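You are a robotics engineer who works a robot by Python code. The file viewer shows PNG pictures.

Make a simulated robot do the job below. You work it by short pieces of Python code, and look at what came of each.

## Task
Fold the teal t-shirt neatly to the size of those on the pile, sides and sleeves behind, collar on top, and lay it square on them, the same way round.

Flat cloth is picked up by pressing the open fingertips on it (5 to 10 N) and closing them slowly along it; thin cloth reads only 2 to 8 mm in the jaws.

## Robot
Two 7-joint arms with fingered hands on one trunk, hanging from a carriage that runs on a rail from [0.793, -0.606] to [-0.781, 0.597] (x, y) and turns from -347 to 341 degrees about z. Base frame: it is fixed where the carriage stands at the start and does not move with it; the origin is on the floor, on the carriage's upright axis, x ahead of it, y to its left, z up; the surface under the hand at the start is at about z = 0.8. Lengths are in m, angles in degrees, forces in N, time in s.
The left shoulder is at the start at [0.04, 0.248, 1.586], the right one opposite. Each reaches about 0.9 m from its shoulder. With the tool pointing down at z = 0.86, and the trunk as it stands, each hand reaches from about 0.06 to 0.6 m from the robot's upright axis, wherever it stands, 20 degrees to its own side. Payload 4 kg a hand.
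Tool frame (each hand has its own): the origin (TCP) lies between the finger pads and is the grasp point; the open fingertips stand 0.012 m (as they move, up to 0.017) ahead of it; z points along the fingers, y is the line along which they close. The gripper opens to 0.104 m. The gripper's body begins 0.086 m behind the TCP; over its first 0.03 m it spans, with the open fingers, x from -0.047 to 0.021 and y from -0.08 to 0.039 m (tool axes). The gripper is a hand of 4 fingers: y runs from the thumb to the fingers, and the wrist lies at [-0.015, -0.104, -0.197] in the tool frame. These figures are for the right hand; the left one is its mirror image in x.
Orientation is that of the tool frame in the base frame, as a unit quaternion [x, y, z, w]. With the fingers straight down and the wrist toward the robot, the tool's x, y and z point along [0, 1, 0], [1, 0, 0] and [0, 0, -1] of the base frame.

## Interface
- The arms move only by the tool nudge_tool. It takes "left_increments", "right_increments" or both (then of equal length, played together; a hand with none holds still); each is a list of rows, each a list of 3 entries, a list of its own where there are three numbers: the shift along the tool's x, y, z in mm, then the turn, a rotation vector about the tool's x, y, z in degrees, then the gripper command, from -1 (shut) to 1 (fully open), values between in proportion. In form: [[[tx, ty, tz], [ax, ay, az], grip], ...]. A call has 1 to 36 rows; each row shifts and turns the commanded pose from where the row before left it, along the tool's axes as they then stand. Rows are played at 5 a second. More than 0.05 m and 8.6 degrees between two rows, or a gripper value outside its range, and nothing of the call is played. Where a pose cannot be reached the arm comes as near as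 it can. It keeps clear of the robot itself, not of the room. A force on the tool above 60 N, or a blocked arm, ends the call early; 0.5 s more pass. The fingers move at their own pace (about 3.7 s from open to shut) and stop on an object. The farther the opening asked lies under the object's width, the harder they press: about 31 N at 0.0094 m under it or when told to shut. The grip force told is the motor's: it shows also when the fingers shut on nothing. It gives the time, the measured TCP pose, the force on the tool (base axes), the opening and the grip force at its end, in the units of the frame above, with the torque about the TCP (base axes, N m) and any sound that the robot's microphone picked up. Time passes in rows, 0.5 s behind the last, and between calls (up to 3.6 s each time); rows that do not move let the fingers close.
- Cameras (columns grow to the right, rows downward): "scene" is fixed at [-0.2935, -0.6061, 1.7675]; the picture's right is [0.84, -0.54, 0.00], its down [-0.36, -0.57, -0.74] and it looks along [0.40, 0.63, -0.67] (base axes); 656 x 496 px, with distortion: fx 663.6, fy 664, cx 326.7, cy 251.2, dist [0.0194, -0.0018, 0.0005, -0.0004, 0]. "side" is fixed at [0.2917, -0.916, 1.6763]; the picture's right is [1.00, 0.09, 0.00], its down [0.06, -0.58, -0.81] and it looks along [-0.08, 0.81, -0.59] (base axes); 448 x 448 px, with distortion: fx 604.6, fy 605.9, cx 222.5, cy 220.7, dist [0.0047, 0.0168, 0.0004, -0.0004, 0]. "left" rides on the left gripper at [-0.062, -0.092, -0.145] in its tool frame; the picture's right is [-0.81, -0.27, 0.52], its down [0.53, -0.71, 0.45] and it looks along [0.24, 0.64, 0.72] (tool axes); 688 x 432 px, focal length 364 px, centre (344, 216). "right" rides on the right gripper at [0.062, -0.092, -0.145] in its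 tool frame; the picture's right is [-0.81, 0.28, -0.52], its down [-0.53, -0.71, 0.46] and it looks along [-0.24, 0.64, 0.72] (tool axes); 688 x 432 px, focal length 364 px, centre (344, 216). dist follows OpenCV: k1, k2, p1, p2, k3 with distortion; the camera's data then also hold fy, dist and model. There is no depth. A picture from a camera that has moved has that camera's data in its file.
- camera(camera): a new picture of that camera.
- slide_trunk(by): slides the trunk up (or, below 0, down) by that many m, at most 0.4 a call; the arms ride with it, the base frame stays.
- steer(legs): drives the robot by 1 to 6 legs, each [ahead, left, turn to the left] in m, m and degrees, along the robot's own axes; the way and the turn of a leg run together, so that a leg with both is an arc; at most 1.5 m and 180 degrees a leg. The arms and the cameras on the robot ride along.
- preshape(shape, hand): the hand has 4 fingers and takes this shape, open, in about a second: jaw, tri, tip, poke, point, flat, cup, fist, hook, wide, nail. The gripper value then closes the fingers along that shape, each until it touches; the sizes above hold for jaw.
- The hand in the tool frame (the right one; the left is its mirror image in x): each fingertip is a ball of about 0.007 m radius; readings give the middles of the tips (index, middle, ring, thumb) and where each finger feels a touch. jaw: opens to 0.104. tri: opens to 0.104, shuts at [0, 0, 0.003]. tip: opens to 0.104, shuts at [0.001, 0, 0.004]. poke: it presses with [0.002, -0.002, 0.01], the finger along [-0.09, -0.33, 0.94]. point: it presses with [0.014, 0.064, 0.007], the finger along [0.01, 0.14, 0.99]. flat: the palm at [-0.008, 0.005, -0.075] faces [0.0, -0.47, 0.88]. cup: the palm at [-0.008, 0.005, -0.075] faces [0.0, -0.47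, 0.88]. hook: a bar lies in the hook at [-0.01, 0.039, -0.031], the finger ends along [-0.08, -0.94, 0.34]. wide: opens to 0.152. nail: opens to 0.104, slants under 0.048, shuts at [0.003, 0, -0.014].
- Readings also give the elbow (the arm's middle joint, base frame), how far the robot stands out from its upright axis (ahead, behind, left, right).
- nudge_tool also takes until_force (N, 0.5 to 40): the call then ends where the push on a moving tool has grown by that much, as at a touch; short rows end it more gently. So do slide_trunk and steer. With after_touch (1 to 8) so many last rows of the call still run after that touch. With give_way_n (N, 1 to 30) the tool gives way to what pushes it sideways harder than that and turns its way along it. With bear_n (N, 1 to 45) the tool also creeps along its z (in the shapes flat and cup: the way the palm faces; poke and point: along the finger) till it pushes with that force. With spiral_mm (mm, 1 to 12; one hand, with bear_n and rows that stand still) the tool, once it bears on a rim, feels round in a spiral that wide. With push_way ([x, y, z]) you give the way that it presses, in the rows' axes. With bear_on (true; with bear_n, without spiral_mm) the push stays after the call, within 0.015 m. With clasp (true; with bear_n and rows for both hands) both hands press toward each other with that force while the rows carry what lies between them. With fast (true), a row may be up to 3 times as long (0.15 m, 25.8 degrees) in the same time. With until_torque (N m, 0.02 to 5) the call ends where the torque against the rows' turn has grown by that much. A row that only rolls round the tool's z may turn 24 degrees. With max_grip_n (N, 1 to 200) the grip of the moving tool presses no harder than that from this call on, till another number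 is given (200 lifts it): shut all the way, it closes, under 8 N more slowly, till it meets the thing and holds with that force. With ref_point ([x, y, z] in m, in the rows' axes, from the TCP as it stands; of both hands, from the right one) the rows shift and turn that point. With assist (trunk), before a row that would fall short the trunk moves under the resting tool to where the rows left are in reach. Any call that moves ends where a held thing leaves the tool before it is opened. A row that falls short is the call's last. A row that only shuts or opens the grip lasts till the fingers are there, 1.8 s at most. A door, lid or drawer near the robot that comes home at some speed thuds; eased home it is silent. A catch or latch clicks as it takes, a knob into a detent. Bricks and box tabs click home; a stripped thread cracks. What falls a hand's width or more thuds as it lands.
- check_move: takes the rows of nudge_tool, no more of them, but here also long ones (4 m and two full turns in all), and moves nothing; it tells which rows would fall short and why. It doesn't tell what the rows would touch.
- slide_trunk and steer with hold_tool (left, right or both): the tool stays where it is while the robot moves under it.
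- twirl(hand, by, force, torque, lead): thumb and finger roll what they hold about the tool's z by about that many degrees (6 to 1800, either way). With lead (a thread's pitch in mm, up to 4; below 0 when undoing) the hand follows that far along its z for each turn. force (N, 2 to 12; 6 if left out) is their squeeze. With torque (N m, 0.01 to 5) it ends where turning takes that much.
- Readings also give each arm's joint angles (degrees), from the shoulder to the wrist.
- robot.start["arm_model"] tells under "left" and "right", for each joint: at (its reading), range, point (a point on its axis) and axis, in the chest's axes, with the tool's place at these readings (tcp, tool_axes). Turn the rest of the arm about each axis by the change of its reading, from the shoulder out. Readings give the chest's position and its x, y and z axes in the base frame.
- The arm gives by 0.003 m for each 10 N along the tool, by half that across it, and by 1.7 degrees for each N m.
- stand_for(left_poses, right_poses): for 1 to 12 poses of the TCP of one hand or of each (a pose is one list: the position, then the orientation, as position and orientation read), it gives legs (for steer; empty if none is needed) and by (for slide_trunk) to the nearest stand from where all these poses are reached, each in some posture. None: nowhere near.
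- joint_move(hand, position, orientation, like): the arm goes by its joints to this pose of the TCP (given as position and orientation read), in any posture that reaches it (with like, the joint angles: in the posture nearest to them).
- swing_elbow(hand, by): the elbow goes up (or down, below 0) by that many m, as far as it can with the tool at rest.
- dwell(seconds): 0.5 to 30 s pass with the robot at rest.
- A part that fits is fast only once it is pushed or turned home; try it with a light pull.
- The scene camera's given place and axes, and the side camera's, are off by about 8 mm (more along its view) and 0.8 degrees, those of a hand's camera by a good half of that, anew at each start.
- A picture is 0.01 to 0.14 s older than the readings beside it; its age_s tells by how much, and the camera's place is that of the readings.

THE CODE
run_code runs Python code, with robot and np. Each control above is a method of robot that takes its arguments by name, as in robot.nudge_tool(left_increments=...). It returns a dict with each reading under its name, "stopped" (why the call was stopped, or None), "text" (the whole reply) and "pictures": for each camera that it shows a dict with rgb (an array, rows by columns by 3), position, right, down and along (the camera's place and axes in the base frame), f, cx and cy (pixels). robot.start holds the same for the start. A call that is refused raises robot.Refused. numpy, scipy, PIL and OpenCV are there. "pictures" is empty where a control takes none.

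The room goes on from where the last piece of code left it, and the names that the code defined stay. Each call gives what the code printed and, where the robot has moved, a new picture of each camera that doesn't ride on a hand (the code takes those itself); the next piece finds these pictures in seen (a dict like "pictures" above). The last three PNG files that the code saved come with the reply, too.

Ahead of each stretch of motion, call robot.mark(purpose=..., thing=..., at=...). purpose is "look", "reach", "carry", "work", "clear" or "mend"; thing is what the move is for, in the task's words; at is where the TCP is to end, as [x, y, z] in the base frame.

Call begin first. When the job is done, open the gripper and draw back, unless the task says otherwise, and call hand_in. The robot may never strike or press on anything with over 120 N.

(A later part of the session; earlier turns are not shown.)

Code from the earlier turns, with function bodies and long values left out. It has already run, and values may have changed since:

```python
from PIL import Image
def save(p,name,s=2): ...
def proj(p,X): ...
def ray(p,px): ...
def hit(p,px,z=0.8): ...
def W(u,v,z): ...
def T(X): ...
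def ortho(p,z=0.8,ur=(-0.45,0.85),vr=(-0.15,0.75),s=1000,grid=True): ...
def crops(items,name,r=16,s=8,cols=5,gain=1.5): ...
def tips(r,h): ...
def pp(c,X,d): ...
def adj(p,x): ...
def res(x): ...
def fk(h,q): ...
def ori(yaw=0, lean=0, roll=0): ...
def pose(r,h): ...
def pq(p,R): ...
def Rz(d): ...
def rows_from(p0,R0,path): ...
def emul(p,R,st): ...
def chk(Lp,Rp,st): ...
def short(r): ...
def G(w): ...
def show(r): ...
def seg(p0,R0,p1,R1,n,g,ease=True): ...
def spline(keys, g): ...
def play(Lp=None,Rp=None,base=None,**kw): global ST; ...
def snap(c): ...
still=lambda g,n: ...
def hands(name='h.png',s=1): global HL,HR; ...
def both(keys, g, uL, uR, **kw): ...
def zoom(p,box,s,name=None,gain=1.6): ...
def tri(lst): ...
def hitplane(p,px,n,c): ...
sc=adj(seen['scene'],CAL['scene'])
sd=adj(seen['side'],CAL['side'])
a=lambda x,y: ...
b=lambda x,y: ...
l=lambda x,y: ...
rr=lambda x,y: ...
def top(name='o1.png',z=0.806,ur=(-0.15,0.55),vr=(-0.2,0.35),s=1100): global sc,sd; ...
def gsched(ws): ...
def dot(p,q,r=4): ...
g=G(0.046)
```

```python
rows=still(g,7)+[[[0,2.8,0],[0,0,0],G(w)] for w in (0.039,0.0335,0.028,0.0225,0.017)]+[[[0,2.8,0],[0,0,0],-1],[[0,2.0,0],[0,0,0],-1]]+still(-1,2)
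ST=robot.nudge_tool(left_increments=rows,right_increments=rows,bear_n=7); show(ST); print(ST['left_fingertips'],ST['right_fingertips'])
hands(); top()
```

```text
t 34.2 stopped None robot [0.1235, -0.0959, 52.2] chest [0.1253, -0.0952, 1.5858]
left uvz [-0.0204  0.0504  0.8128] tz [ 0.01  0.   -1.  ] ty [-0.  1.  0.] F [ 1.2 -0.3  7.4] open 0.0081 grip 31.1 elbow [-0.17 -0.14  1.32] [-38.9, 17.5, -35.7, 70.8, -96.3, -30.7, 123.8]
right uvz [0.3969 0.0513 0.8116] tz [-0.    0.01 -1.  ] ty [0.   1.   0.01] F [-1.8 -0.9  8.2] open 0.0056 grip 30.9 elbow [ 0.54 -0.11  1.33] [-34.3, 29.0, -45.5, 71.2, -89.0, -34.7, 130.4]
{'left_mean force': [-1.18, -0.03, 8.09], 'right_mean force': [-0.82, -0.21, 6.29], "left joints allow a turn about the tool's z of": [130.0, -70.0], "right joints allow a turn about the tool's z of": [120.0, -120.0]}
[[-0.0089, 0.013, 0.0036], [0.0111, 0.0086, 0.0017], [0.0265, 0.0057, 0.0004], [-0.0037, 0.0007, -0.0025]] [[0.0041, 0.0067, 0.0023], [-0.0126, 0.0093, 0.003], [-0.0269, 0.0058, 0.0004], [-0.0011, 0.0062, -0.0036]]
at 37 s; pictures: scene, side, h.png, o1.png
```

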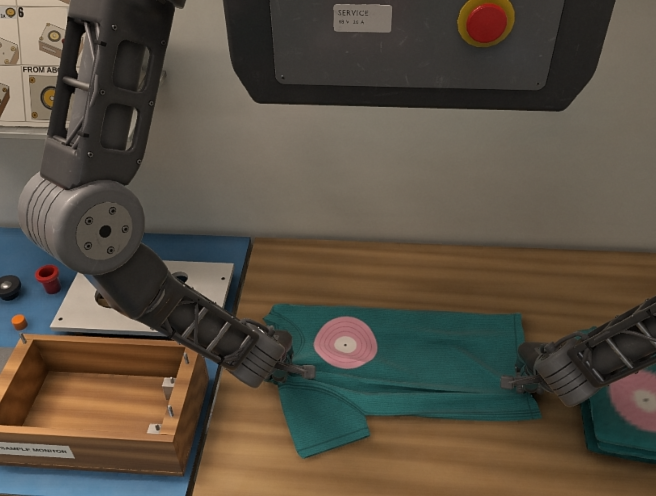

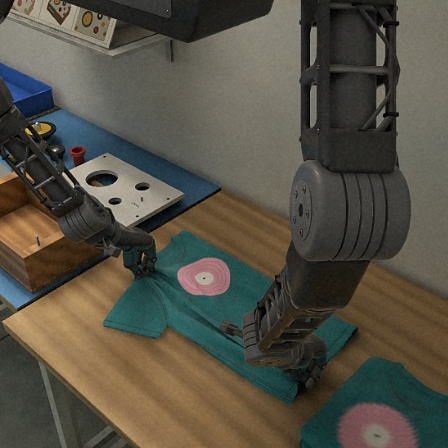

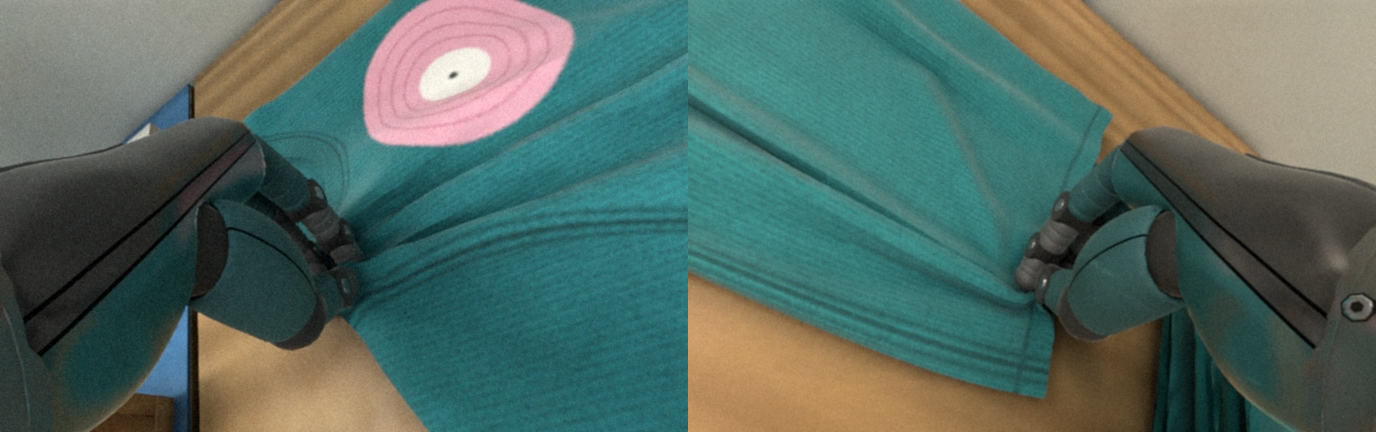

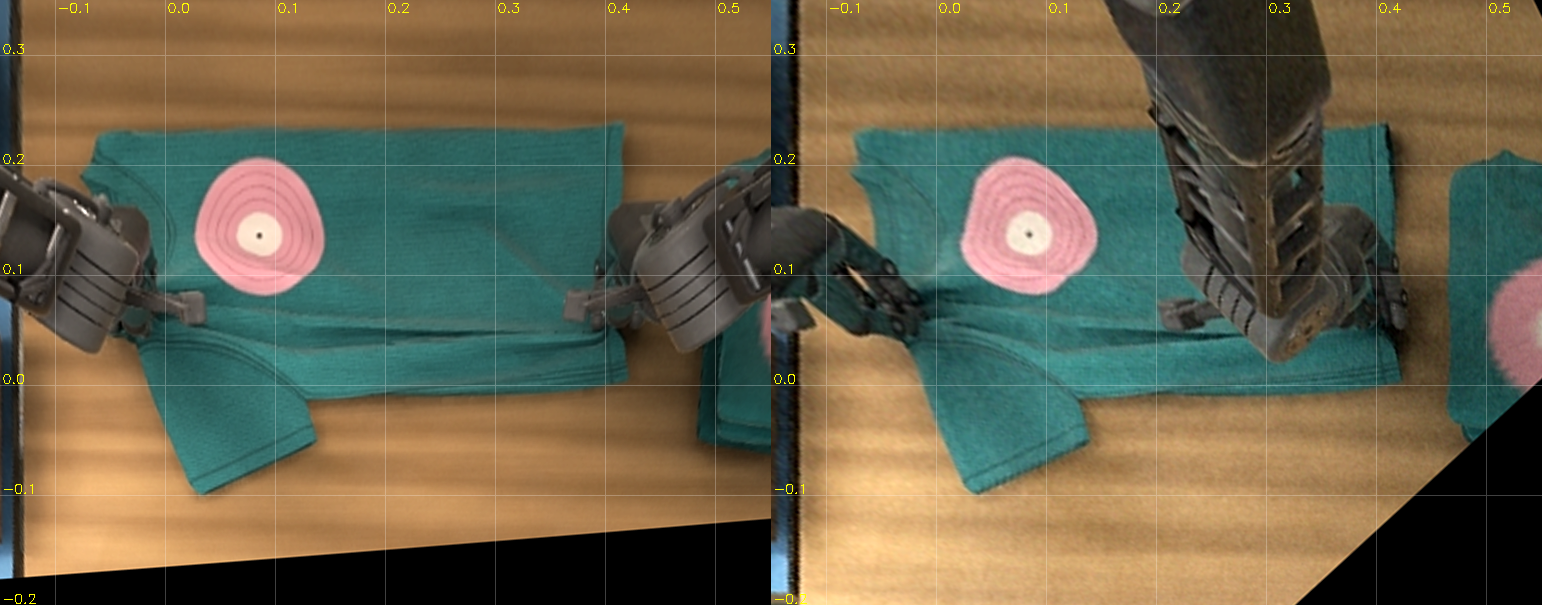

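```python
robot.mark(purpose='work',thing='teal t-shirt: fold the near side and sleeve behind',at=list(W(0.399,0.045,0.823)))
both([(3,0.056,0.832,0),(7,0.095,0.875,0)],-1,-0.0235,0.399)
print(ST['left_fingertips'],ST['right_fingertips'])
hands(); sc,sd=snap('scene'),snap('side')
zoom(sc,(240,260,600,470),3.6,'z1.png'); zoom(sd,(80,190,380,430),4,'z2.png');
```

```text
t 38.0 stopped stopped in row 4 (right hand): the held thing left the tool; the commanded pose is now the measured one robot [0.1235, -0.0959, 52.2] chest [0.1254, -0.0952, 1.5857]
left uvz [-0.0238  0.0562  0.8304] tz [ 0.  0. -1.] ty [-0.  1.  0.] F [ 0.1 -0.1 -0.1] open 0.0031 grip 31.4 elbow [-0.18 -0.15  1.34] [-42.1, 18.4, -32.9, 77.0, -92.0, -29.0, 117.2]
right uvz [0.3999 0.0553 0.83  ] tz [ 0. -0. -1.] ty [-0.01  1.   -0.  ] F [-0.4 -0.2  0.3] open 0.0006 grip 30.8 elbow [ 0.56 -0.12  1.34] [-37.2, 31.5, -43.2, 77.8, -84.2, -33.7, 124.0]
{"left joints allow a turn about the tool's z of": [120.0, -60.0], "right joints allow a turn about the tool's z of": [120.0, -120.0], 'stopped in row 4 (right hand)': 'the held thing left the tool; the commanded pose is now the measured one'}
[[-0.0079, 0.0125, 0.0057], [0.0113, 0.0064, 0.0032], [0.0273, 0.0027, 0.0002], [-0.0034, 0.0014, -0.0009]] [[0.0052, -0.0007, 0.0001], [-0.0126, 0.0032, 0.0013], [-0.0273, 0.0013, 0.0008], [-0.0023, 0.0115, -0.0062]]
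at 39 s; pictures: scene, side, h.png, z1.png, z2.png
```

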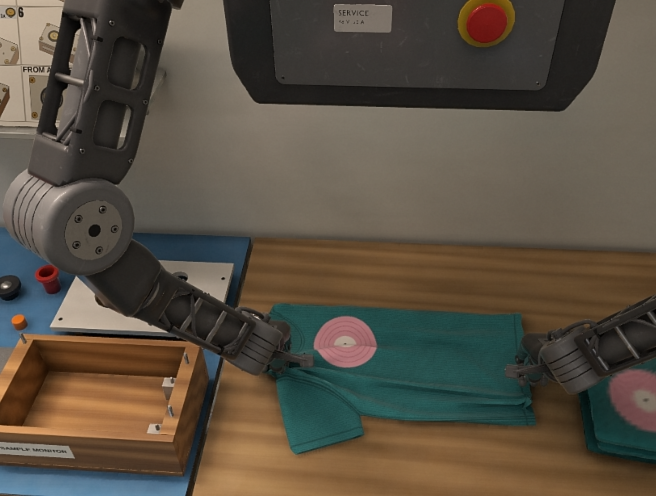

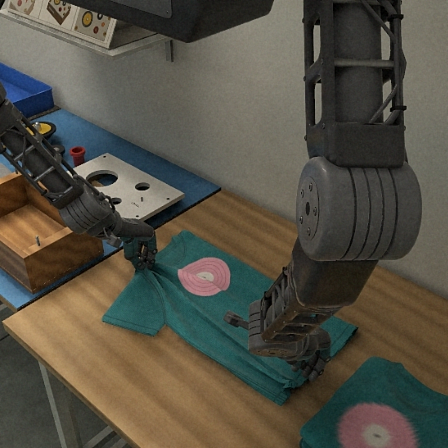

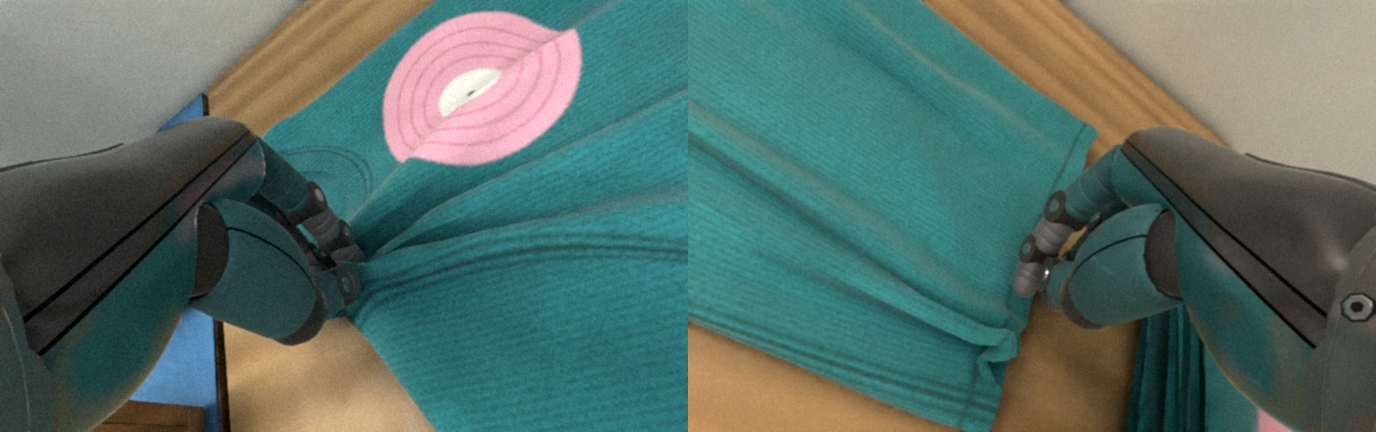

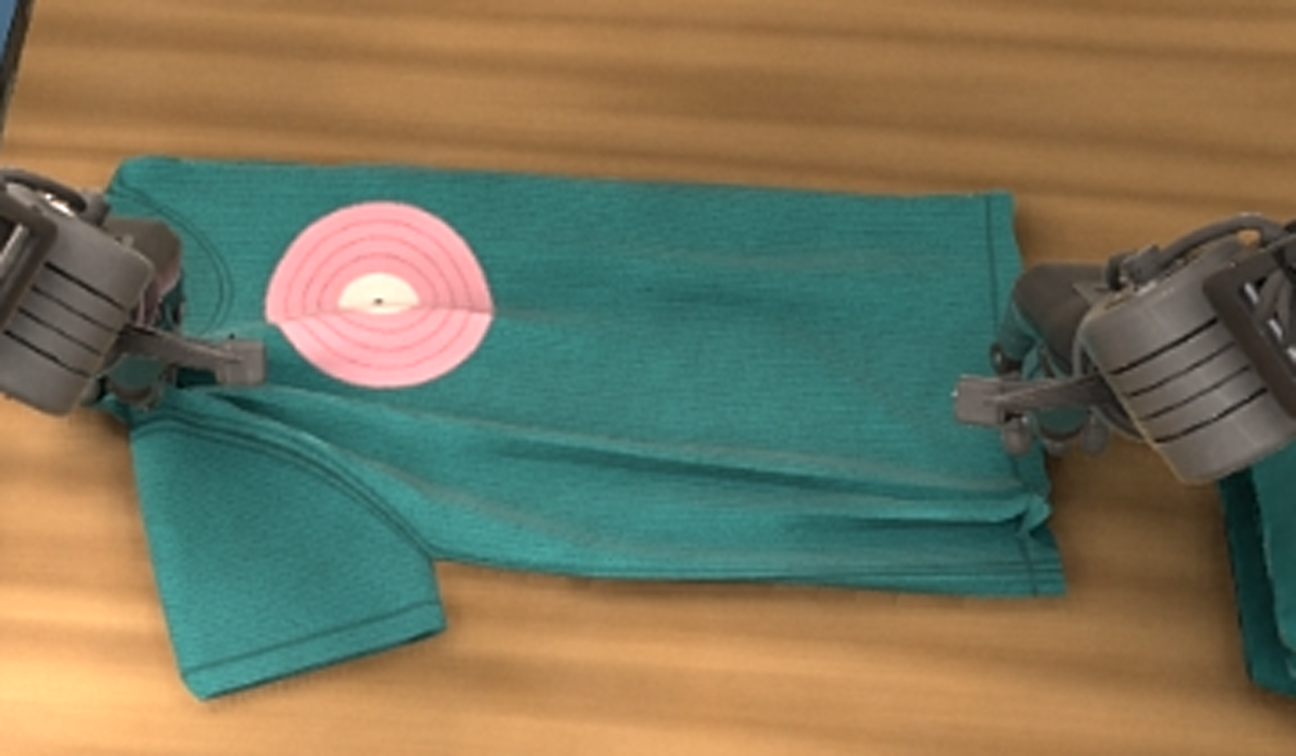

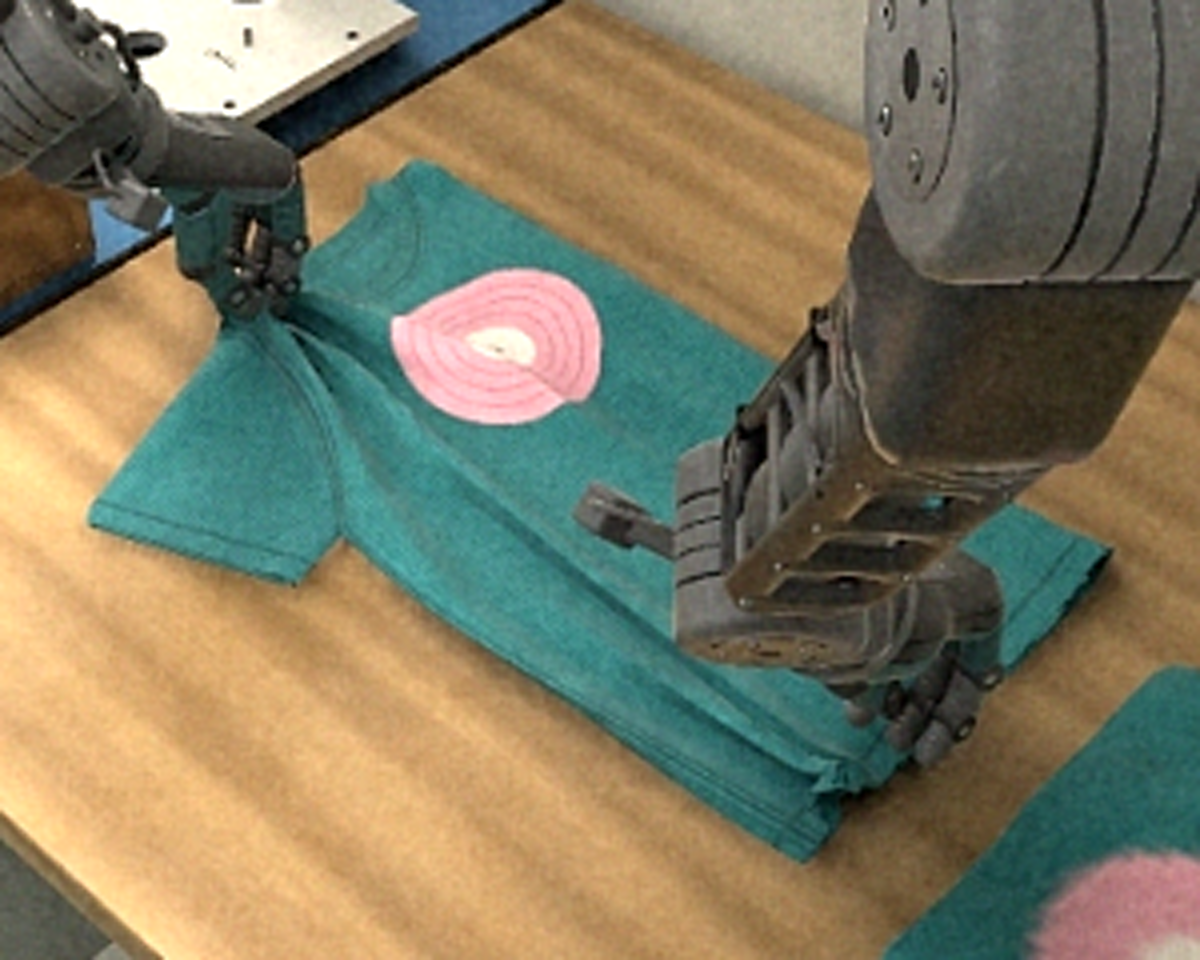

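```python
show(ST)
hands(); top(ur=(-0.1,0.5),vr=(-0.12,0.28),s=1300)
zoom(HR,(100,150,460,432),3.4,'z1.png')
Image.fromarray(np.hstack([ortho(c,0.806,ur=(0.28,0.46),vr=(-0.04,0.14),s=2800) for c in (HR,sc,sd)])).save('z3.png')
```

```text
t 38.0 stopped stopped in row 4 (right hand): the held thing left the tool; the commanded pose is now the measured one robot [0.1235, -0.0959, 52.2] chest [0.1254, -0.0952, 1.5857]
left uvz [-0.0238  0.0562  0.8304] tz [ 0.  0. -1.] ty [-0.  1.  0.] F [ 0.1 -0.1 -0.1] open 0.0031 grip 31.4 elbow [-0.18 -0.15  1.34] [-42.1, 18.4, -32.9, 77.0, -92.0, -29.0, 117.2]
right uvz [0.3999 0.0553 0.83  ] tz [ 0. -0. -1.] ty [-0.01  1.   -0.  ] F [-0.4 -0.2  0.3] open 0.0006 grip 30.8 elbow [ 0.56 -0.12  1.34] [-37.2, 31.5, -43.2, 77.8, -84.2, -33.7, 124.0]
{"left joints allow a turn about the tool's z of": [120.0, -60.0], "right joints allow a turn about the tool's z of": [120.0, -120.0], 'stopped in row 4 (right hand)': 'the held thing left the tool; the commanded pose is now the measured one'}
at 39 s; pictures: o1.png, z1.png, z3.png
```

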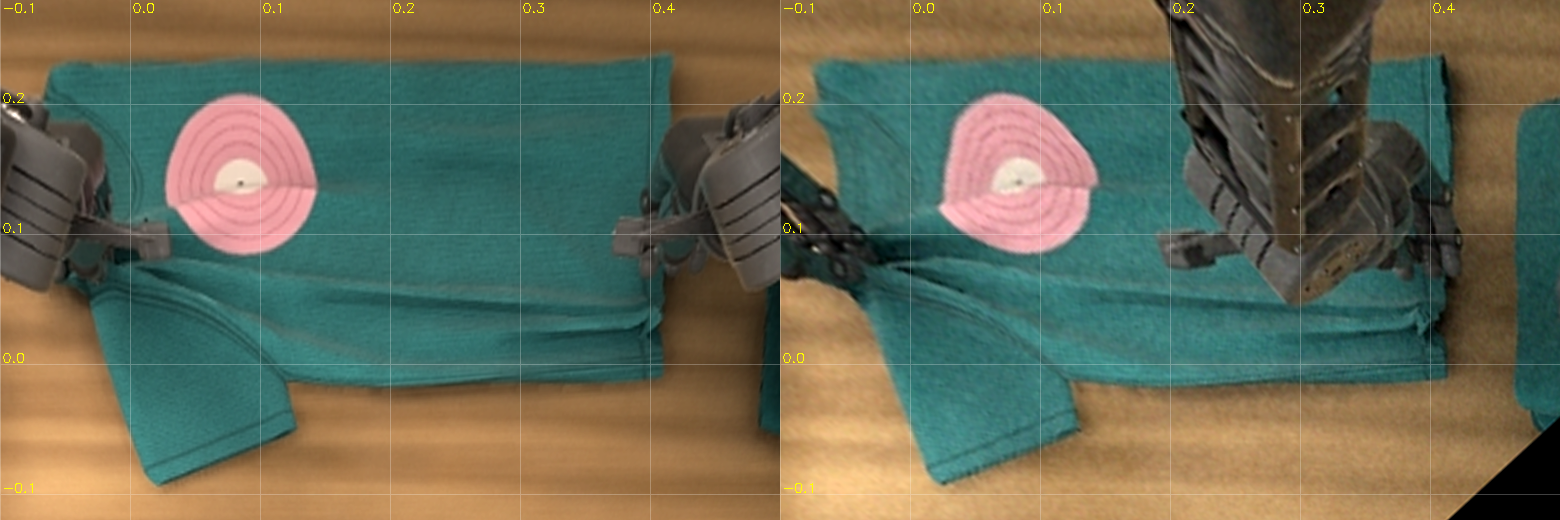

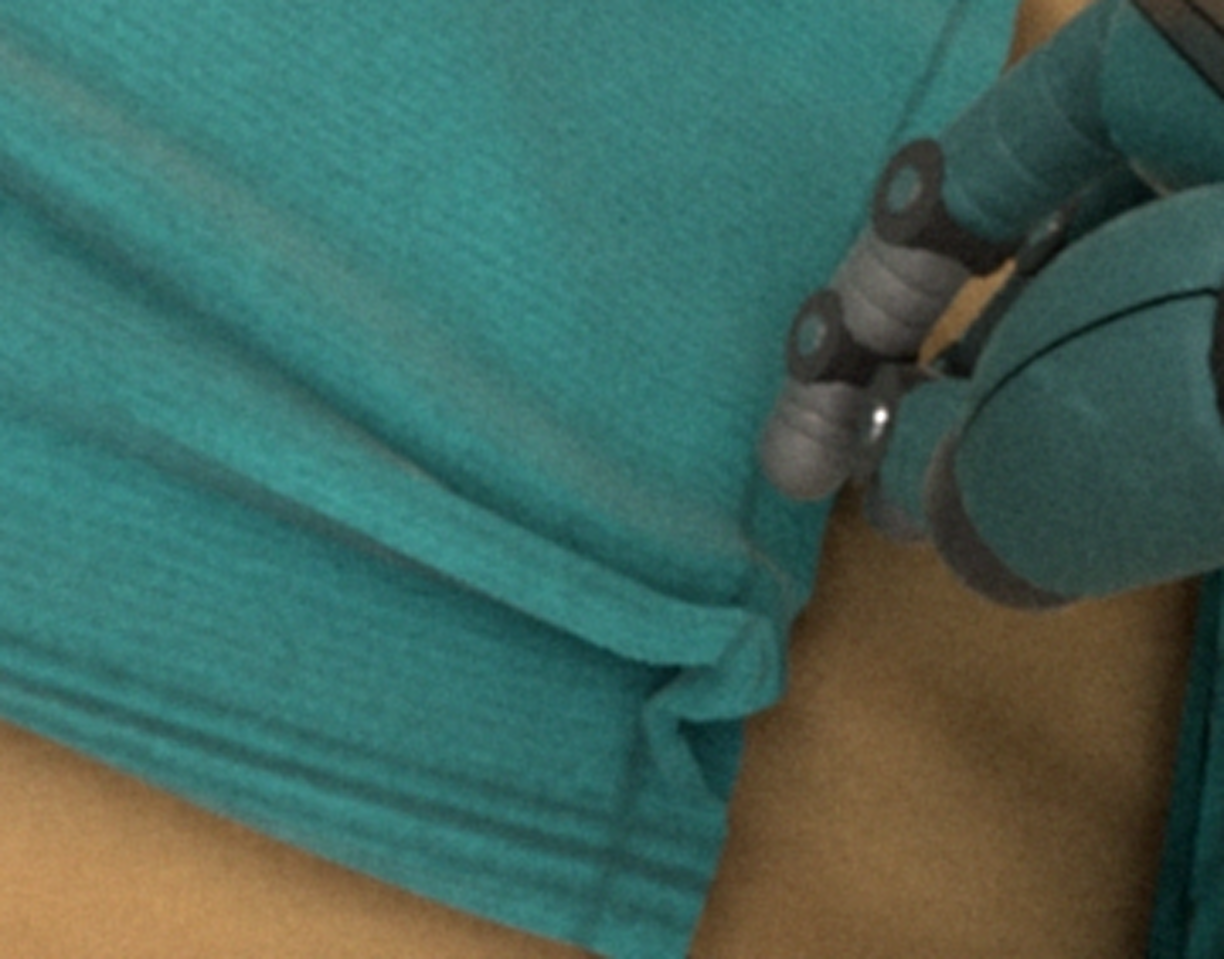

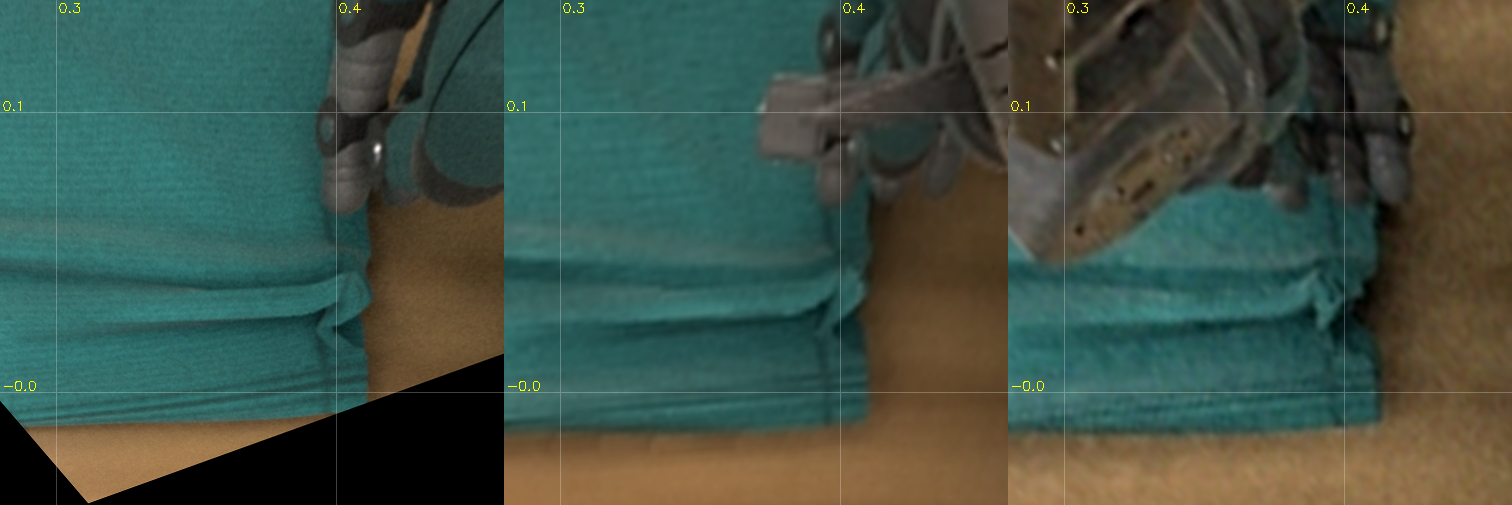

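```python
robot.mark(purpose='mend',thing='teal t-shirt: smooth the crumple at the hem',at=list(W(0.394,0.012,0.812)))
g=G(0.038)
play(None,spline([(0,*pose(ST,'right')),(4,W(0.396,0.038,0.836),ori()),(7,W(0.394,0.029,0.829),ori()),(10,W(0.394,0.029,0.818),ori())],g))
print(ST['right_fingertips'])
rows=still(g,7)+[[[0,-2.75,0],[0,0,0],G(0.038+0.0055*i)] for i in range(1,7)]+still(G(0.071),1)
ST=robot.nudge_tool(right_increments=rows,bear_n=5); show(ST); print(ST['right_fingertips'])
hands(); top(ur=(-0.1,0.5),vr=(-0.12,0.28),s=1300)
zoom(HR,(100,150,460,432),3.4,'z1.png');
```

```text
t 41.1 stopped None robot [0.1235, -0.0959, 52.2] chest [0.1254, -0.0951, 1.5857]
left uvz [-0.0238  0.0563  0.8305] tz [ 0.  0. -1.] ty [-0.  1.  0.] F [ 0.1  0.1 -0.2] open 0.0028 grip 31.0 elbow [-0.18 -0.15  1.34] [-42.1, 18.4, -32.9, 77.0, -92.1, -29.1, 117.3]
right uvz [0.3936 0.0286 0.818 ] tz [ 0. -0. -1.] ty [ 0.  1. -0.] F [0.  0.  0.2] open 0.0375 grip 0.0 elbow [ 0.55 -0.12  1.34] [-36.6, 29.4, -45.9, 72.5, -89.6, -36.3, 130.5]
{"right joints allow a turn about the tool's z of": [120.0, -130.0]}
[[0.0058, 0.0263, 0.0042], [-0.0111, 0.0264, 0.0032], [-0.0271, 0.0264, -0.0002], [-0.0002, -0.0272, 0.003]]
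t 44.4 stopped None robot [0.1235, -0.0959, 52.2] chest [0.1256, -0.0951, 1.5858]
left uvz [-0.0238  0.0566  0.8304] tz [ 0.  0. -1.] ty [-0.  1.  0.] F [ 0.   0.1 -0.2] open 0.0028 grip 30.9 elbow [-0.18 -0.15  1.34] [-42.0, 18.4, -32.9, 76.9, -92.1, -29.1, 117.3]
right uvz [0.3941 0.0136 0.8121] tz [ 0.    0.01 -1.  ] ty [0.   1.   0.01] F [-0.6  0.6  6.5] open 0.0722 grip 0.2 elbow [ 0.54 -0.12  1.33] [-36.0, 28.5, -47.9, 69.0, -93.1, -38.5, 135.0]
{"right joints allow a turn about the tool's z of": [120.0, -130.0]}
[[0.0054, 0.0431, 0.0032], [-0.011, 0.0467, 0.0041], [-0.0285, 0.0435, 0.0004], [-0.0001, -0.0444, 0.0029]]
at 44 s; pictures: scene, side, h.png, o1.png, z1.png
```

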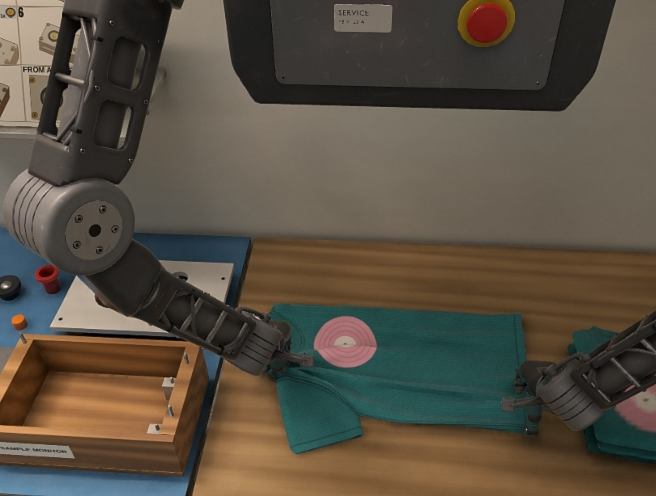

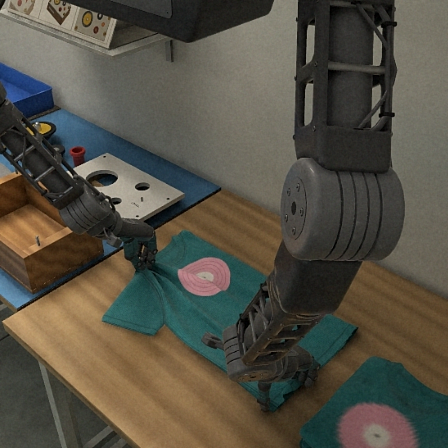

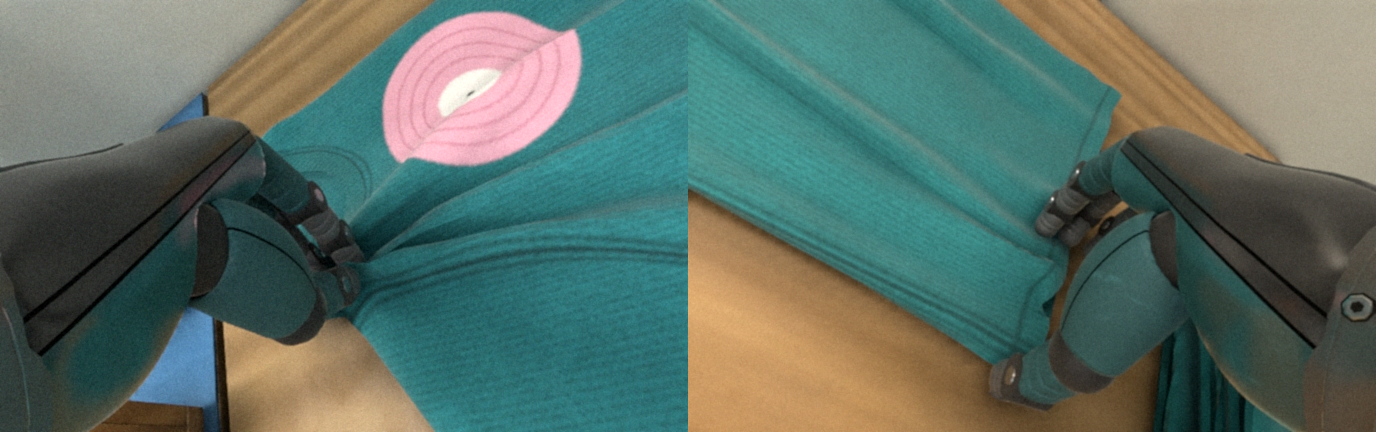

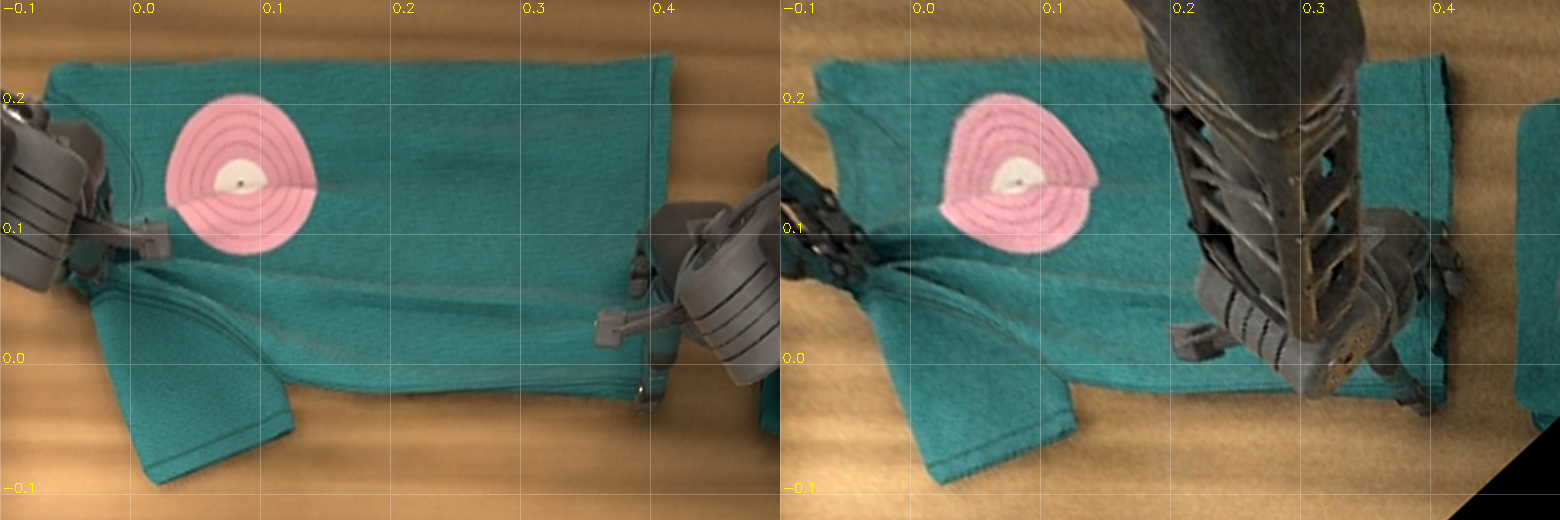

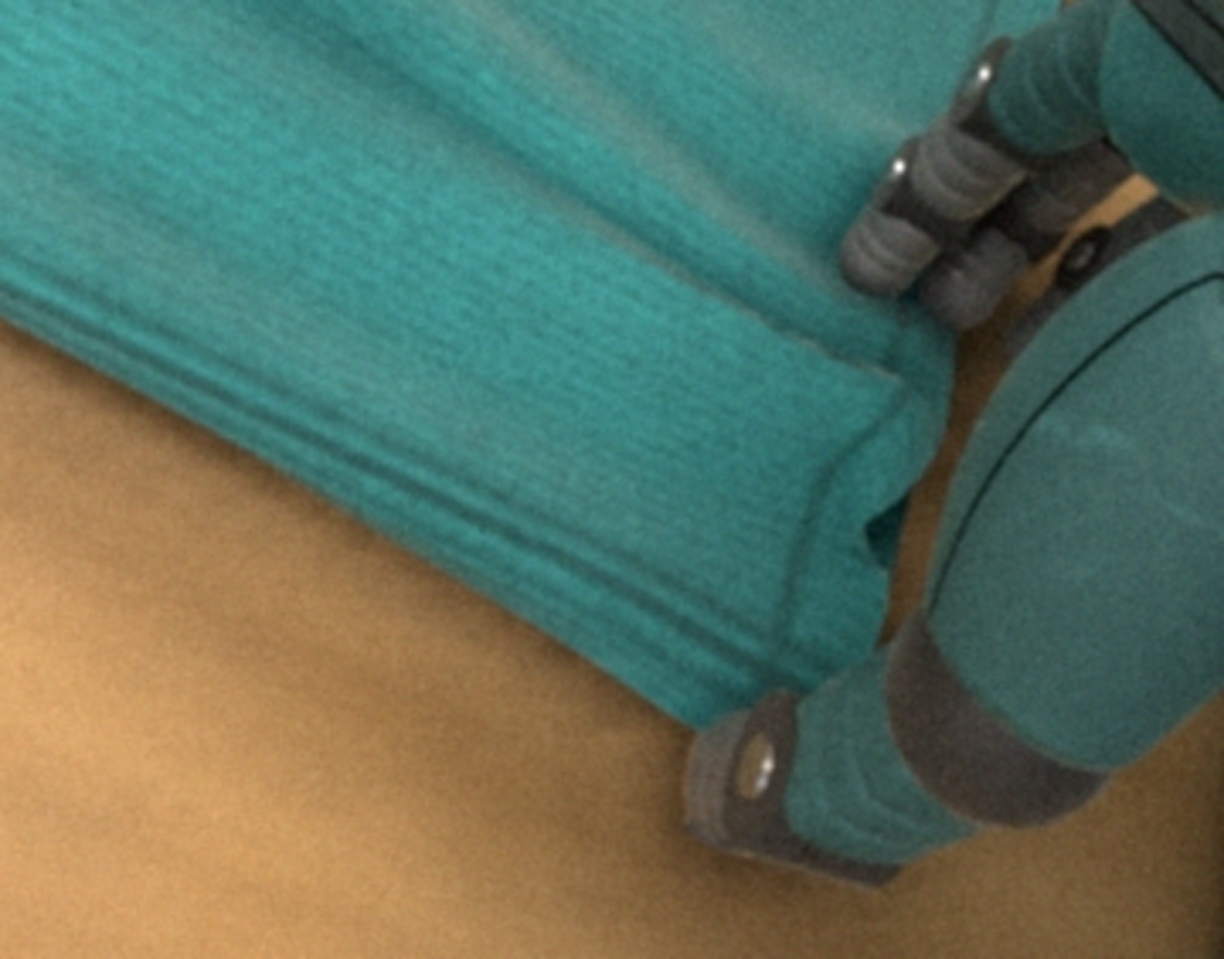

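```python
robot.mark(purpose='mend',thing='teal t-shirt: grip the hem anew on the near fold line',at=list(W(0.387,0.036,0.812)))
g=G(0.053)
play(None,spline([(0,*pose(ST,'right')),(2,W(0.394,0.014,0.826),ori()),(6,W(0.388,0.036,0.828),ori()),(9,W(0.387,0.036,0.818),ori())],gsched([0.072,0.072,0.066,0.06,0.053])))
rows=still(g,7)+[[[0,0,0],[0,0,0],G(w)] for w in np.arange(0.047,0.013,-0.006)]+still(-1,3)
ST=robot.nudge_tool(right_increments=rows,bear_n=7,max_grip_n=15); show(ST); print(ST['right_fingertips'])
hands(); top(ur=(-0.1,0.5),vr=(-0.12,0.28),s=1300)
zoom(HR,(100,150,460,432),3.4,'z1.png');
```

```text
t 46.6 stopped None robot [0.1235, -0.0959, 52.2] chest [0.1254, -0.0951, 1.5857]
left uvz [-0.0241  0.0565  0.8305] tz [ 0.  0. -1.] ty [-0.  1.  0.] F [ 0.3 -0.  -0.1] open 0.0028 grip 31.2 elbow [-0.18 -0.15  1.34] [-42.1, 18.4, -32.9, 77.0, -92.1, -29.1, 117.3]
right uvz [0.3867 0.0352 0.8161] tz [-0.   -0.01 -1.  ] ty [-0.01  1.   -0.01] F [-0.1  0.1  0.2] open 0.053 grip 0.0 elbow [ 0.54 -0.12  1.33] [-35.8, 28.9, -46.0, 72.5, -88.5, -35.3, 129.0]
{"right joints allow a turn about the tool's z of": [120.0, -130.0]}
t 52.1 stopped None robot [0.1235, -0.0959, 52.2] chest [0.1257, -0.0951, 1.5858]
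left uvz [-0.0234  0.0569  0.8304] tz [ 0.  0. -1.] ty [-0.  1.  0.] F [ 0.1 -0.1 -0.3] open 0.0028 grip 31.1 elbow [-0.18 -0.15  1.34] [-42.0, 18.4, -32.9, 76.9, -92.1, -29.1, 117.3]
right uvz [0.3868 0.036  0.8118] tz [-0. -0. -1.] ty [-0.01  1.   -0.  ] F [0.4 1.2 9.2] open 0.0096 grip 15.4 elbow [ 0.54 -0.11  1.33] [-35.0, 28.4, -46.5, 70.9, -89.7, -35.5, 130.5]
{'left_mean force': [0.07, 0.03, -0.25], 'right_mean force': [0.28, 0.46, 6.24], "right joints allow a turn about the tool's z of": [120.0, -130.0]}
[[0.0057, 0.0099, 0.0029], [-0.0105, 0.0114, 0.0032], [-0.0273, 0.0077, -0.0002], [0.001, -0.0058, 0.0013]]
at 52 s; pictures: scene, side, h.png, o1.png, z1.png
```

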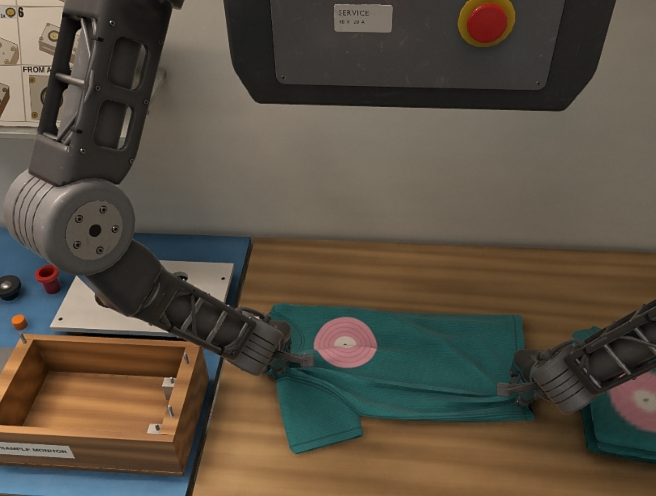

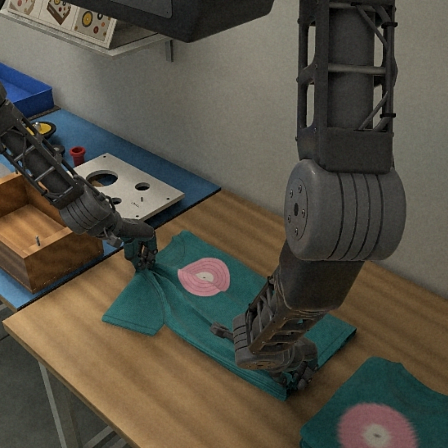

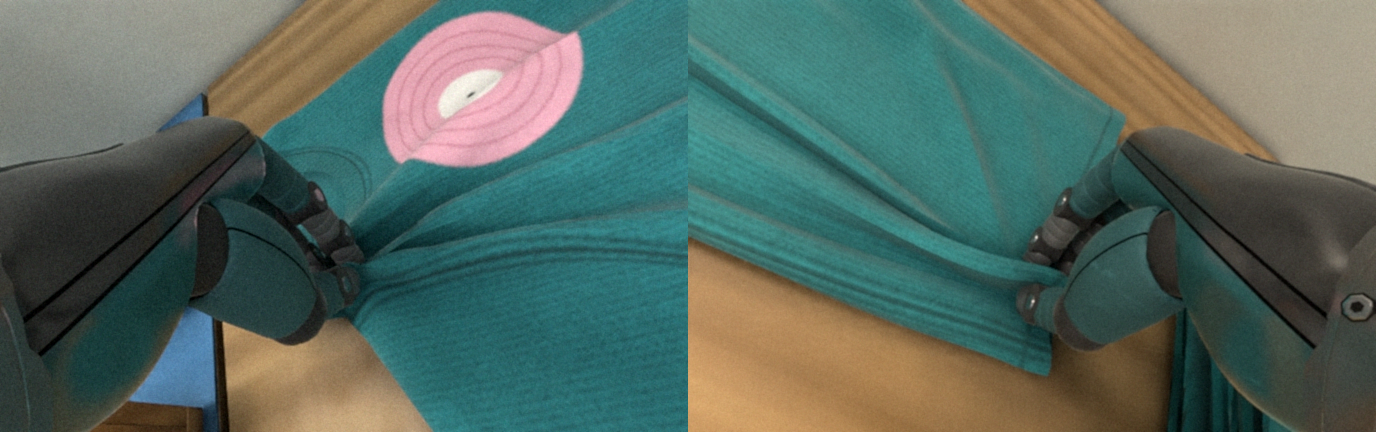

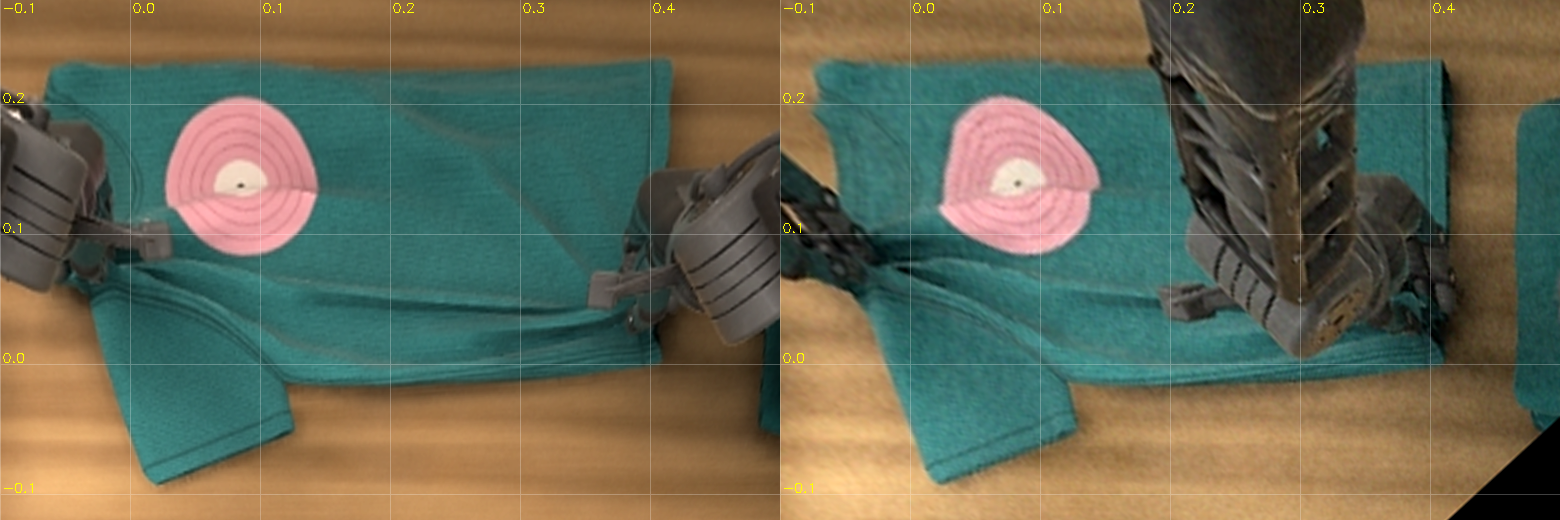

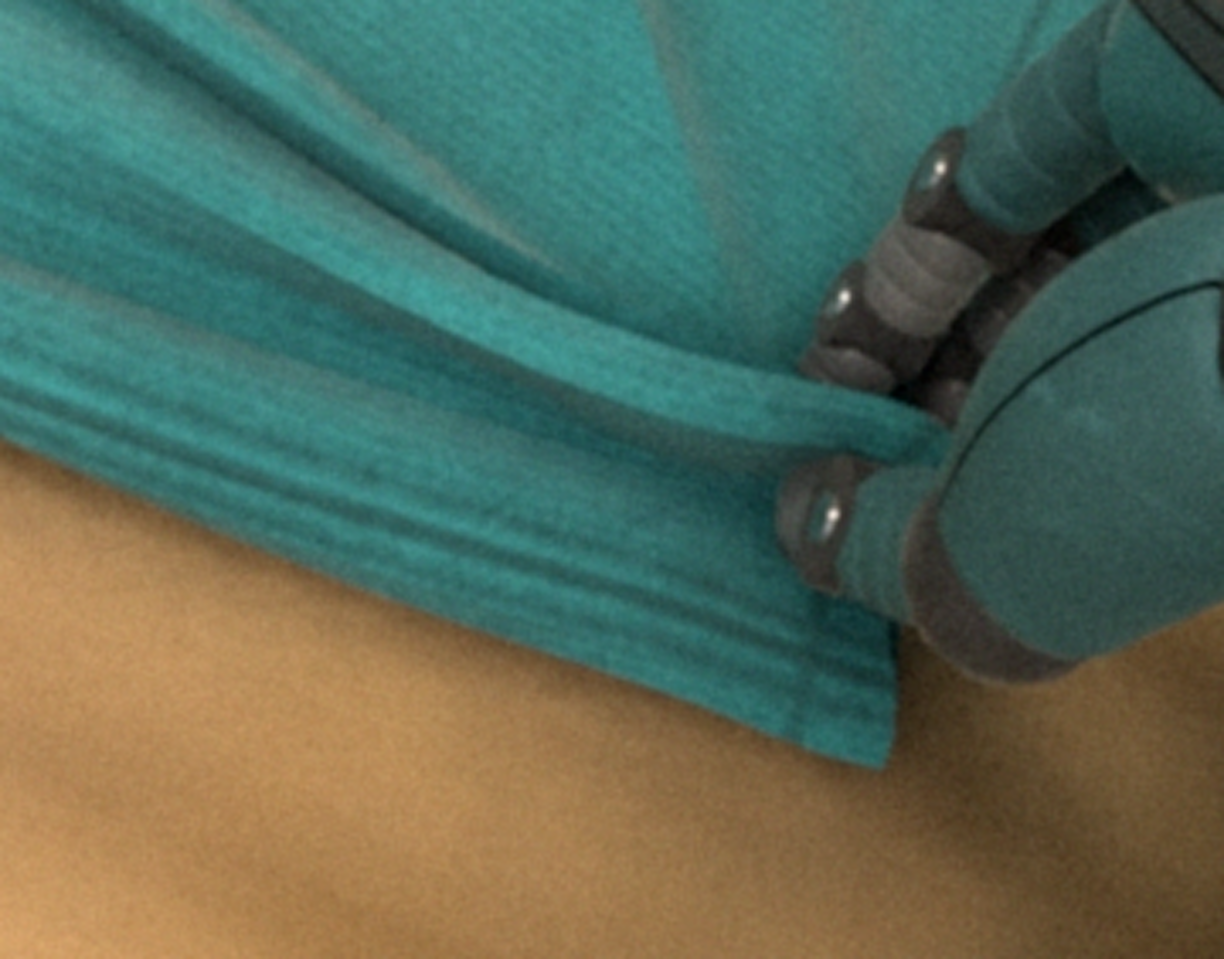

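```python
robot.mark(purpose='work',thing='teal t-shirt: fold the near side and sleeve behind',at=list(W(0.396,0.042,0.823)))
Lk=[(0,*pose(ST,'left')),(3,W(-0.0238,0.057,0.836),ori()),(9,W(-0.0238,0.108,0.90),ori()),(16,W(-0.0238,0.178,0.968),ori())]
Rk=[(0,*pose(ST,'right')),(3,W(0.390,0.046,0.833),ori()),(9,W(0.395,0.104,0.90),ori()),(16,W(0.396,0.176,0.968),ori())]
play(spline(Lk,-1),spline(Rk,-1))
print(ST['left_fingertips'],ST['right_fingertips'])
hands(); sc,sd=snap('scene'),snap('side')
zoom(sc,(240,220,600,430),3.6,'z1.png'); zoom(sd,(100,140,400,400),4,'z2.png');
```

```text
t 55.9 stopped None robot [0.1235, -0.0959, 52.2] chest [0.1254, -0.0952, 1.5857]
left uvz [-0.0249  0.1776  0.9679] tz [ 0. -0. -1.] ty [-0.  1. -0.] F [ 0.5  0.1 -0.6] open 0.0028 grip 31.4 elbow [-0.23 -0.15  1.36] [-45.5, 28.5, -28.3, 113.1, -42.0, -38.4, 67.5]
right uvz [0.3959 0.1767 0.9649] tz [ 0.   -0.01 -1.  ] ty [ 0.    1.   -0.01] F [-0.8 -0.1  0.1] open 0.0084 grip 14.8 elbow [ 0.63 -0.09  1.39] [-39.4, 46.0, -36.3, 113.2, -40.7, -41.8, 84.1]
{"left joints allow a turn about the tool's z of": [100.0, -60.0], "right joints allow a turn about the tool's z of": [120.0, -100.0]}
[[-0.0079, 0.0125, 0.0057], [0.0113, 0.0064, 0.0032], [0.0273, 0.0027, 0.0002], [-0.0034, 0.0014, -0.0009]] [[0.0056, 0.0105, 0.0041], [-0.0102, 0.0109, 0.0034], [-0.0285, 0.0072, 0.0001], [0.0007, -0.0054, 0.0004]]
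at 57 s; pictures: scene, side, h.png, z1.png, z2.png
```

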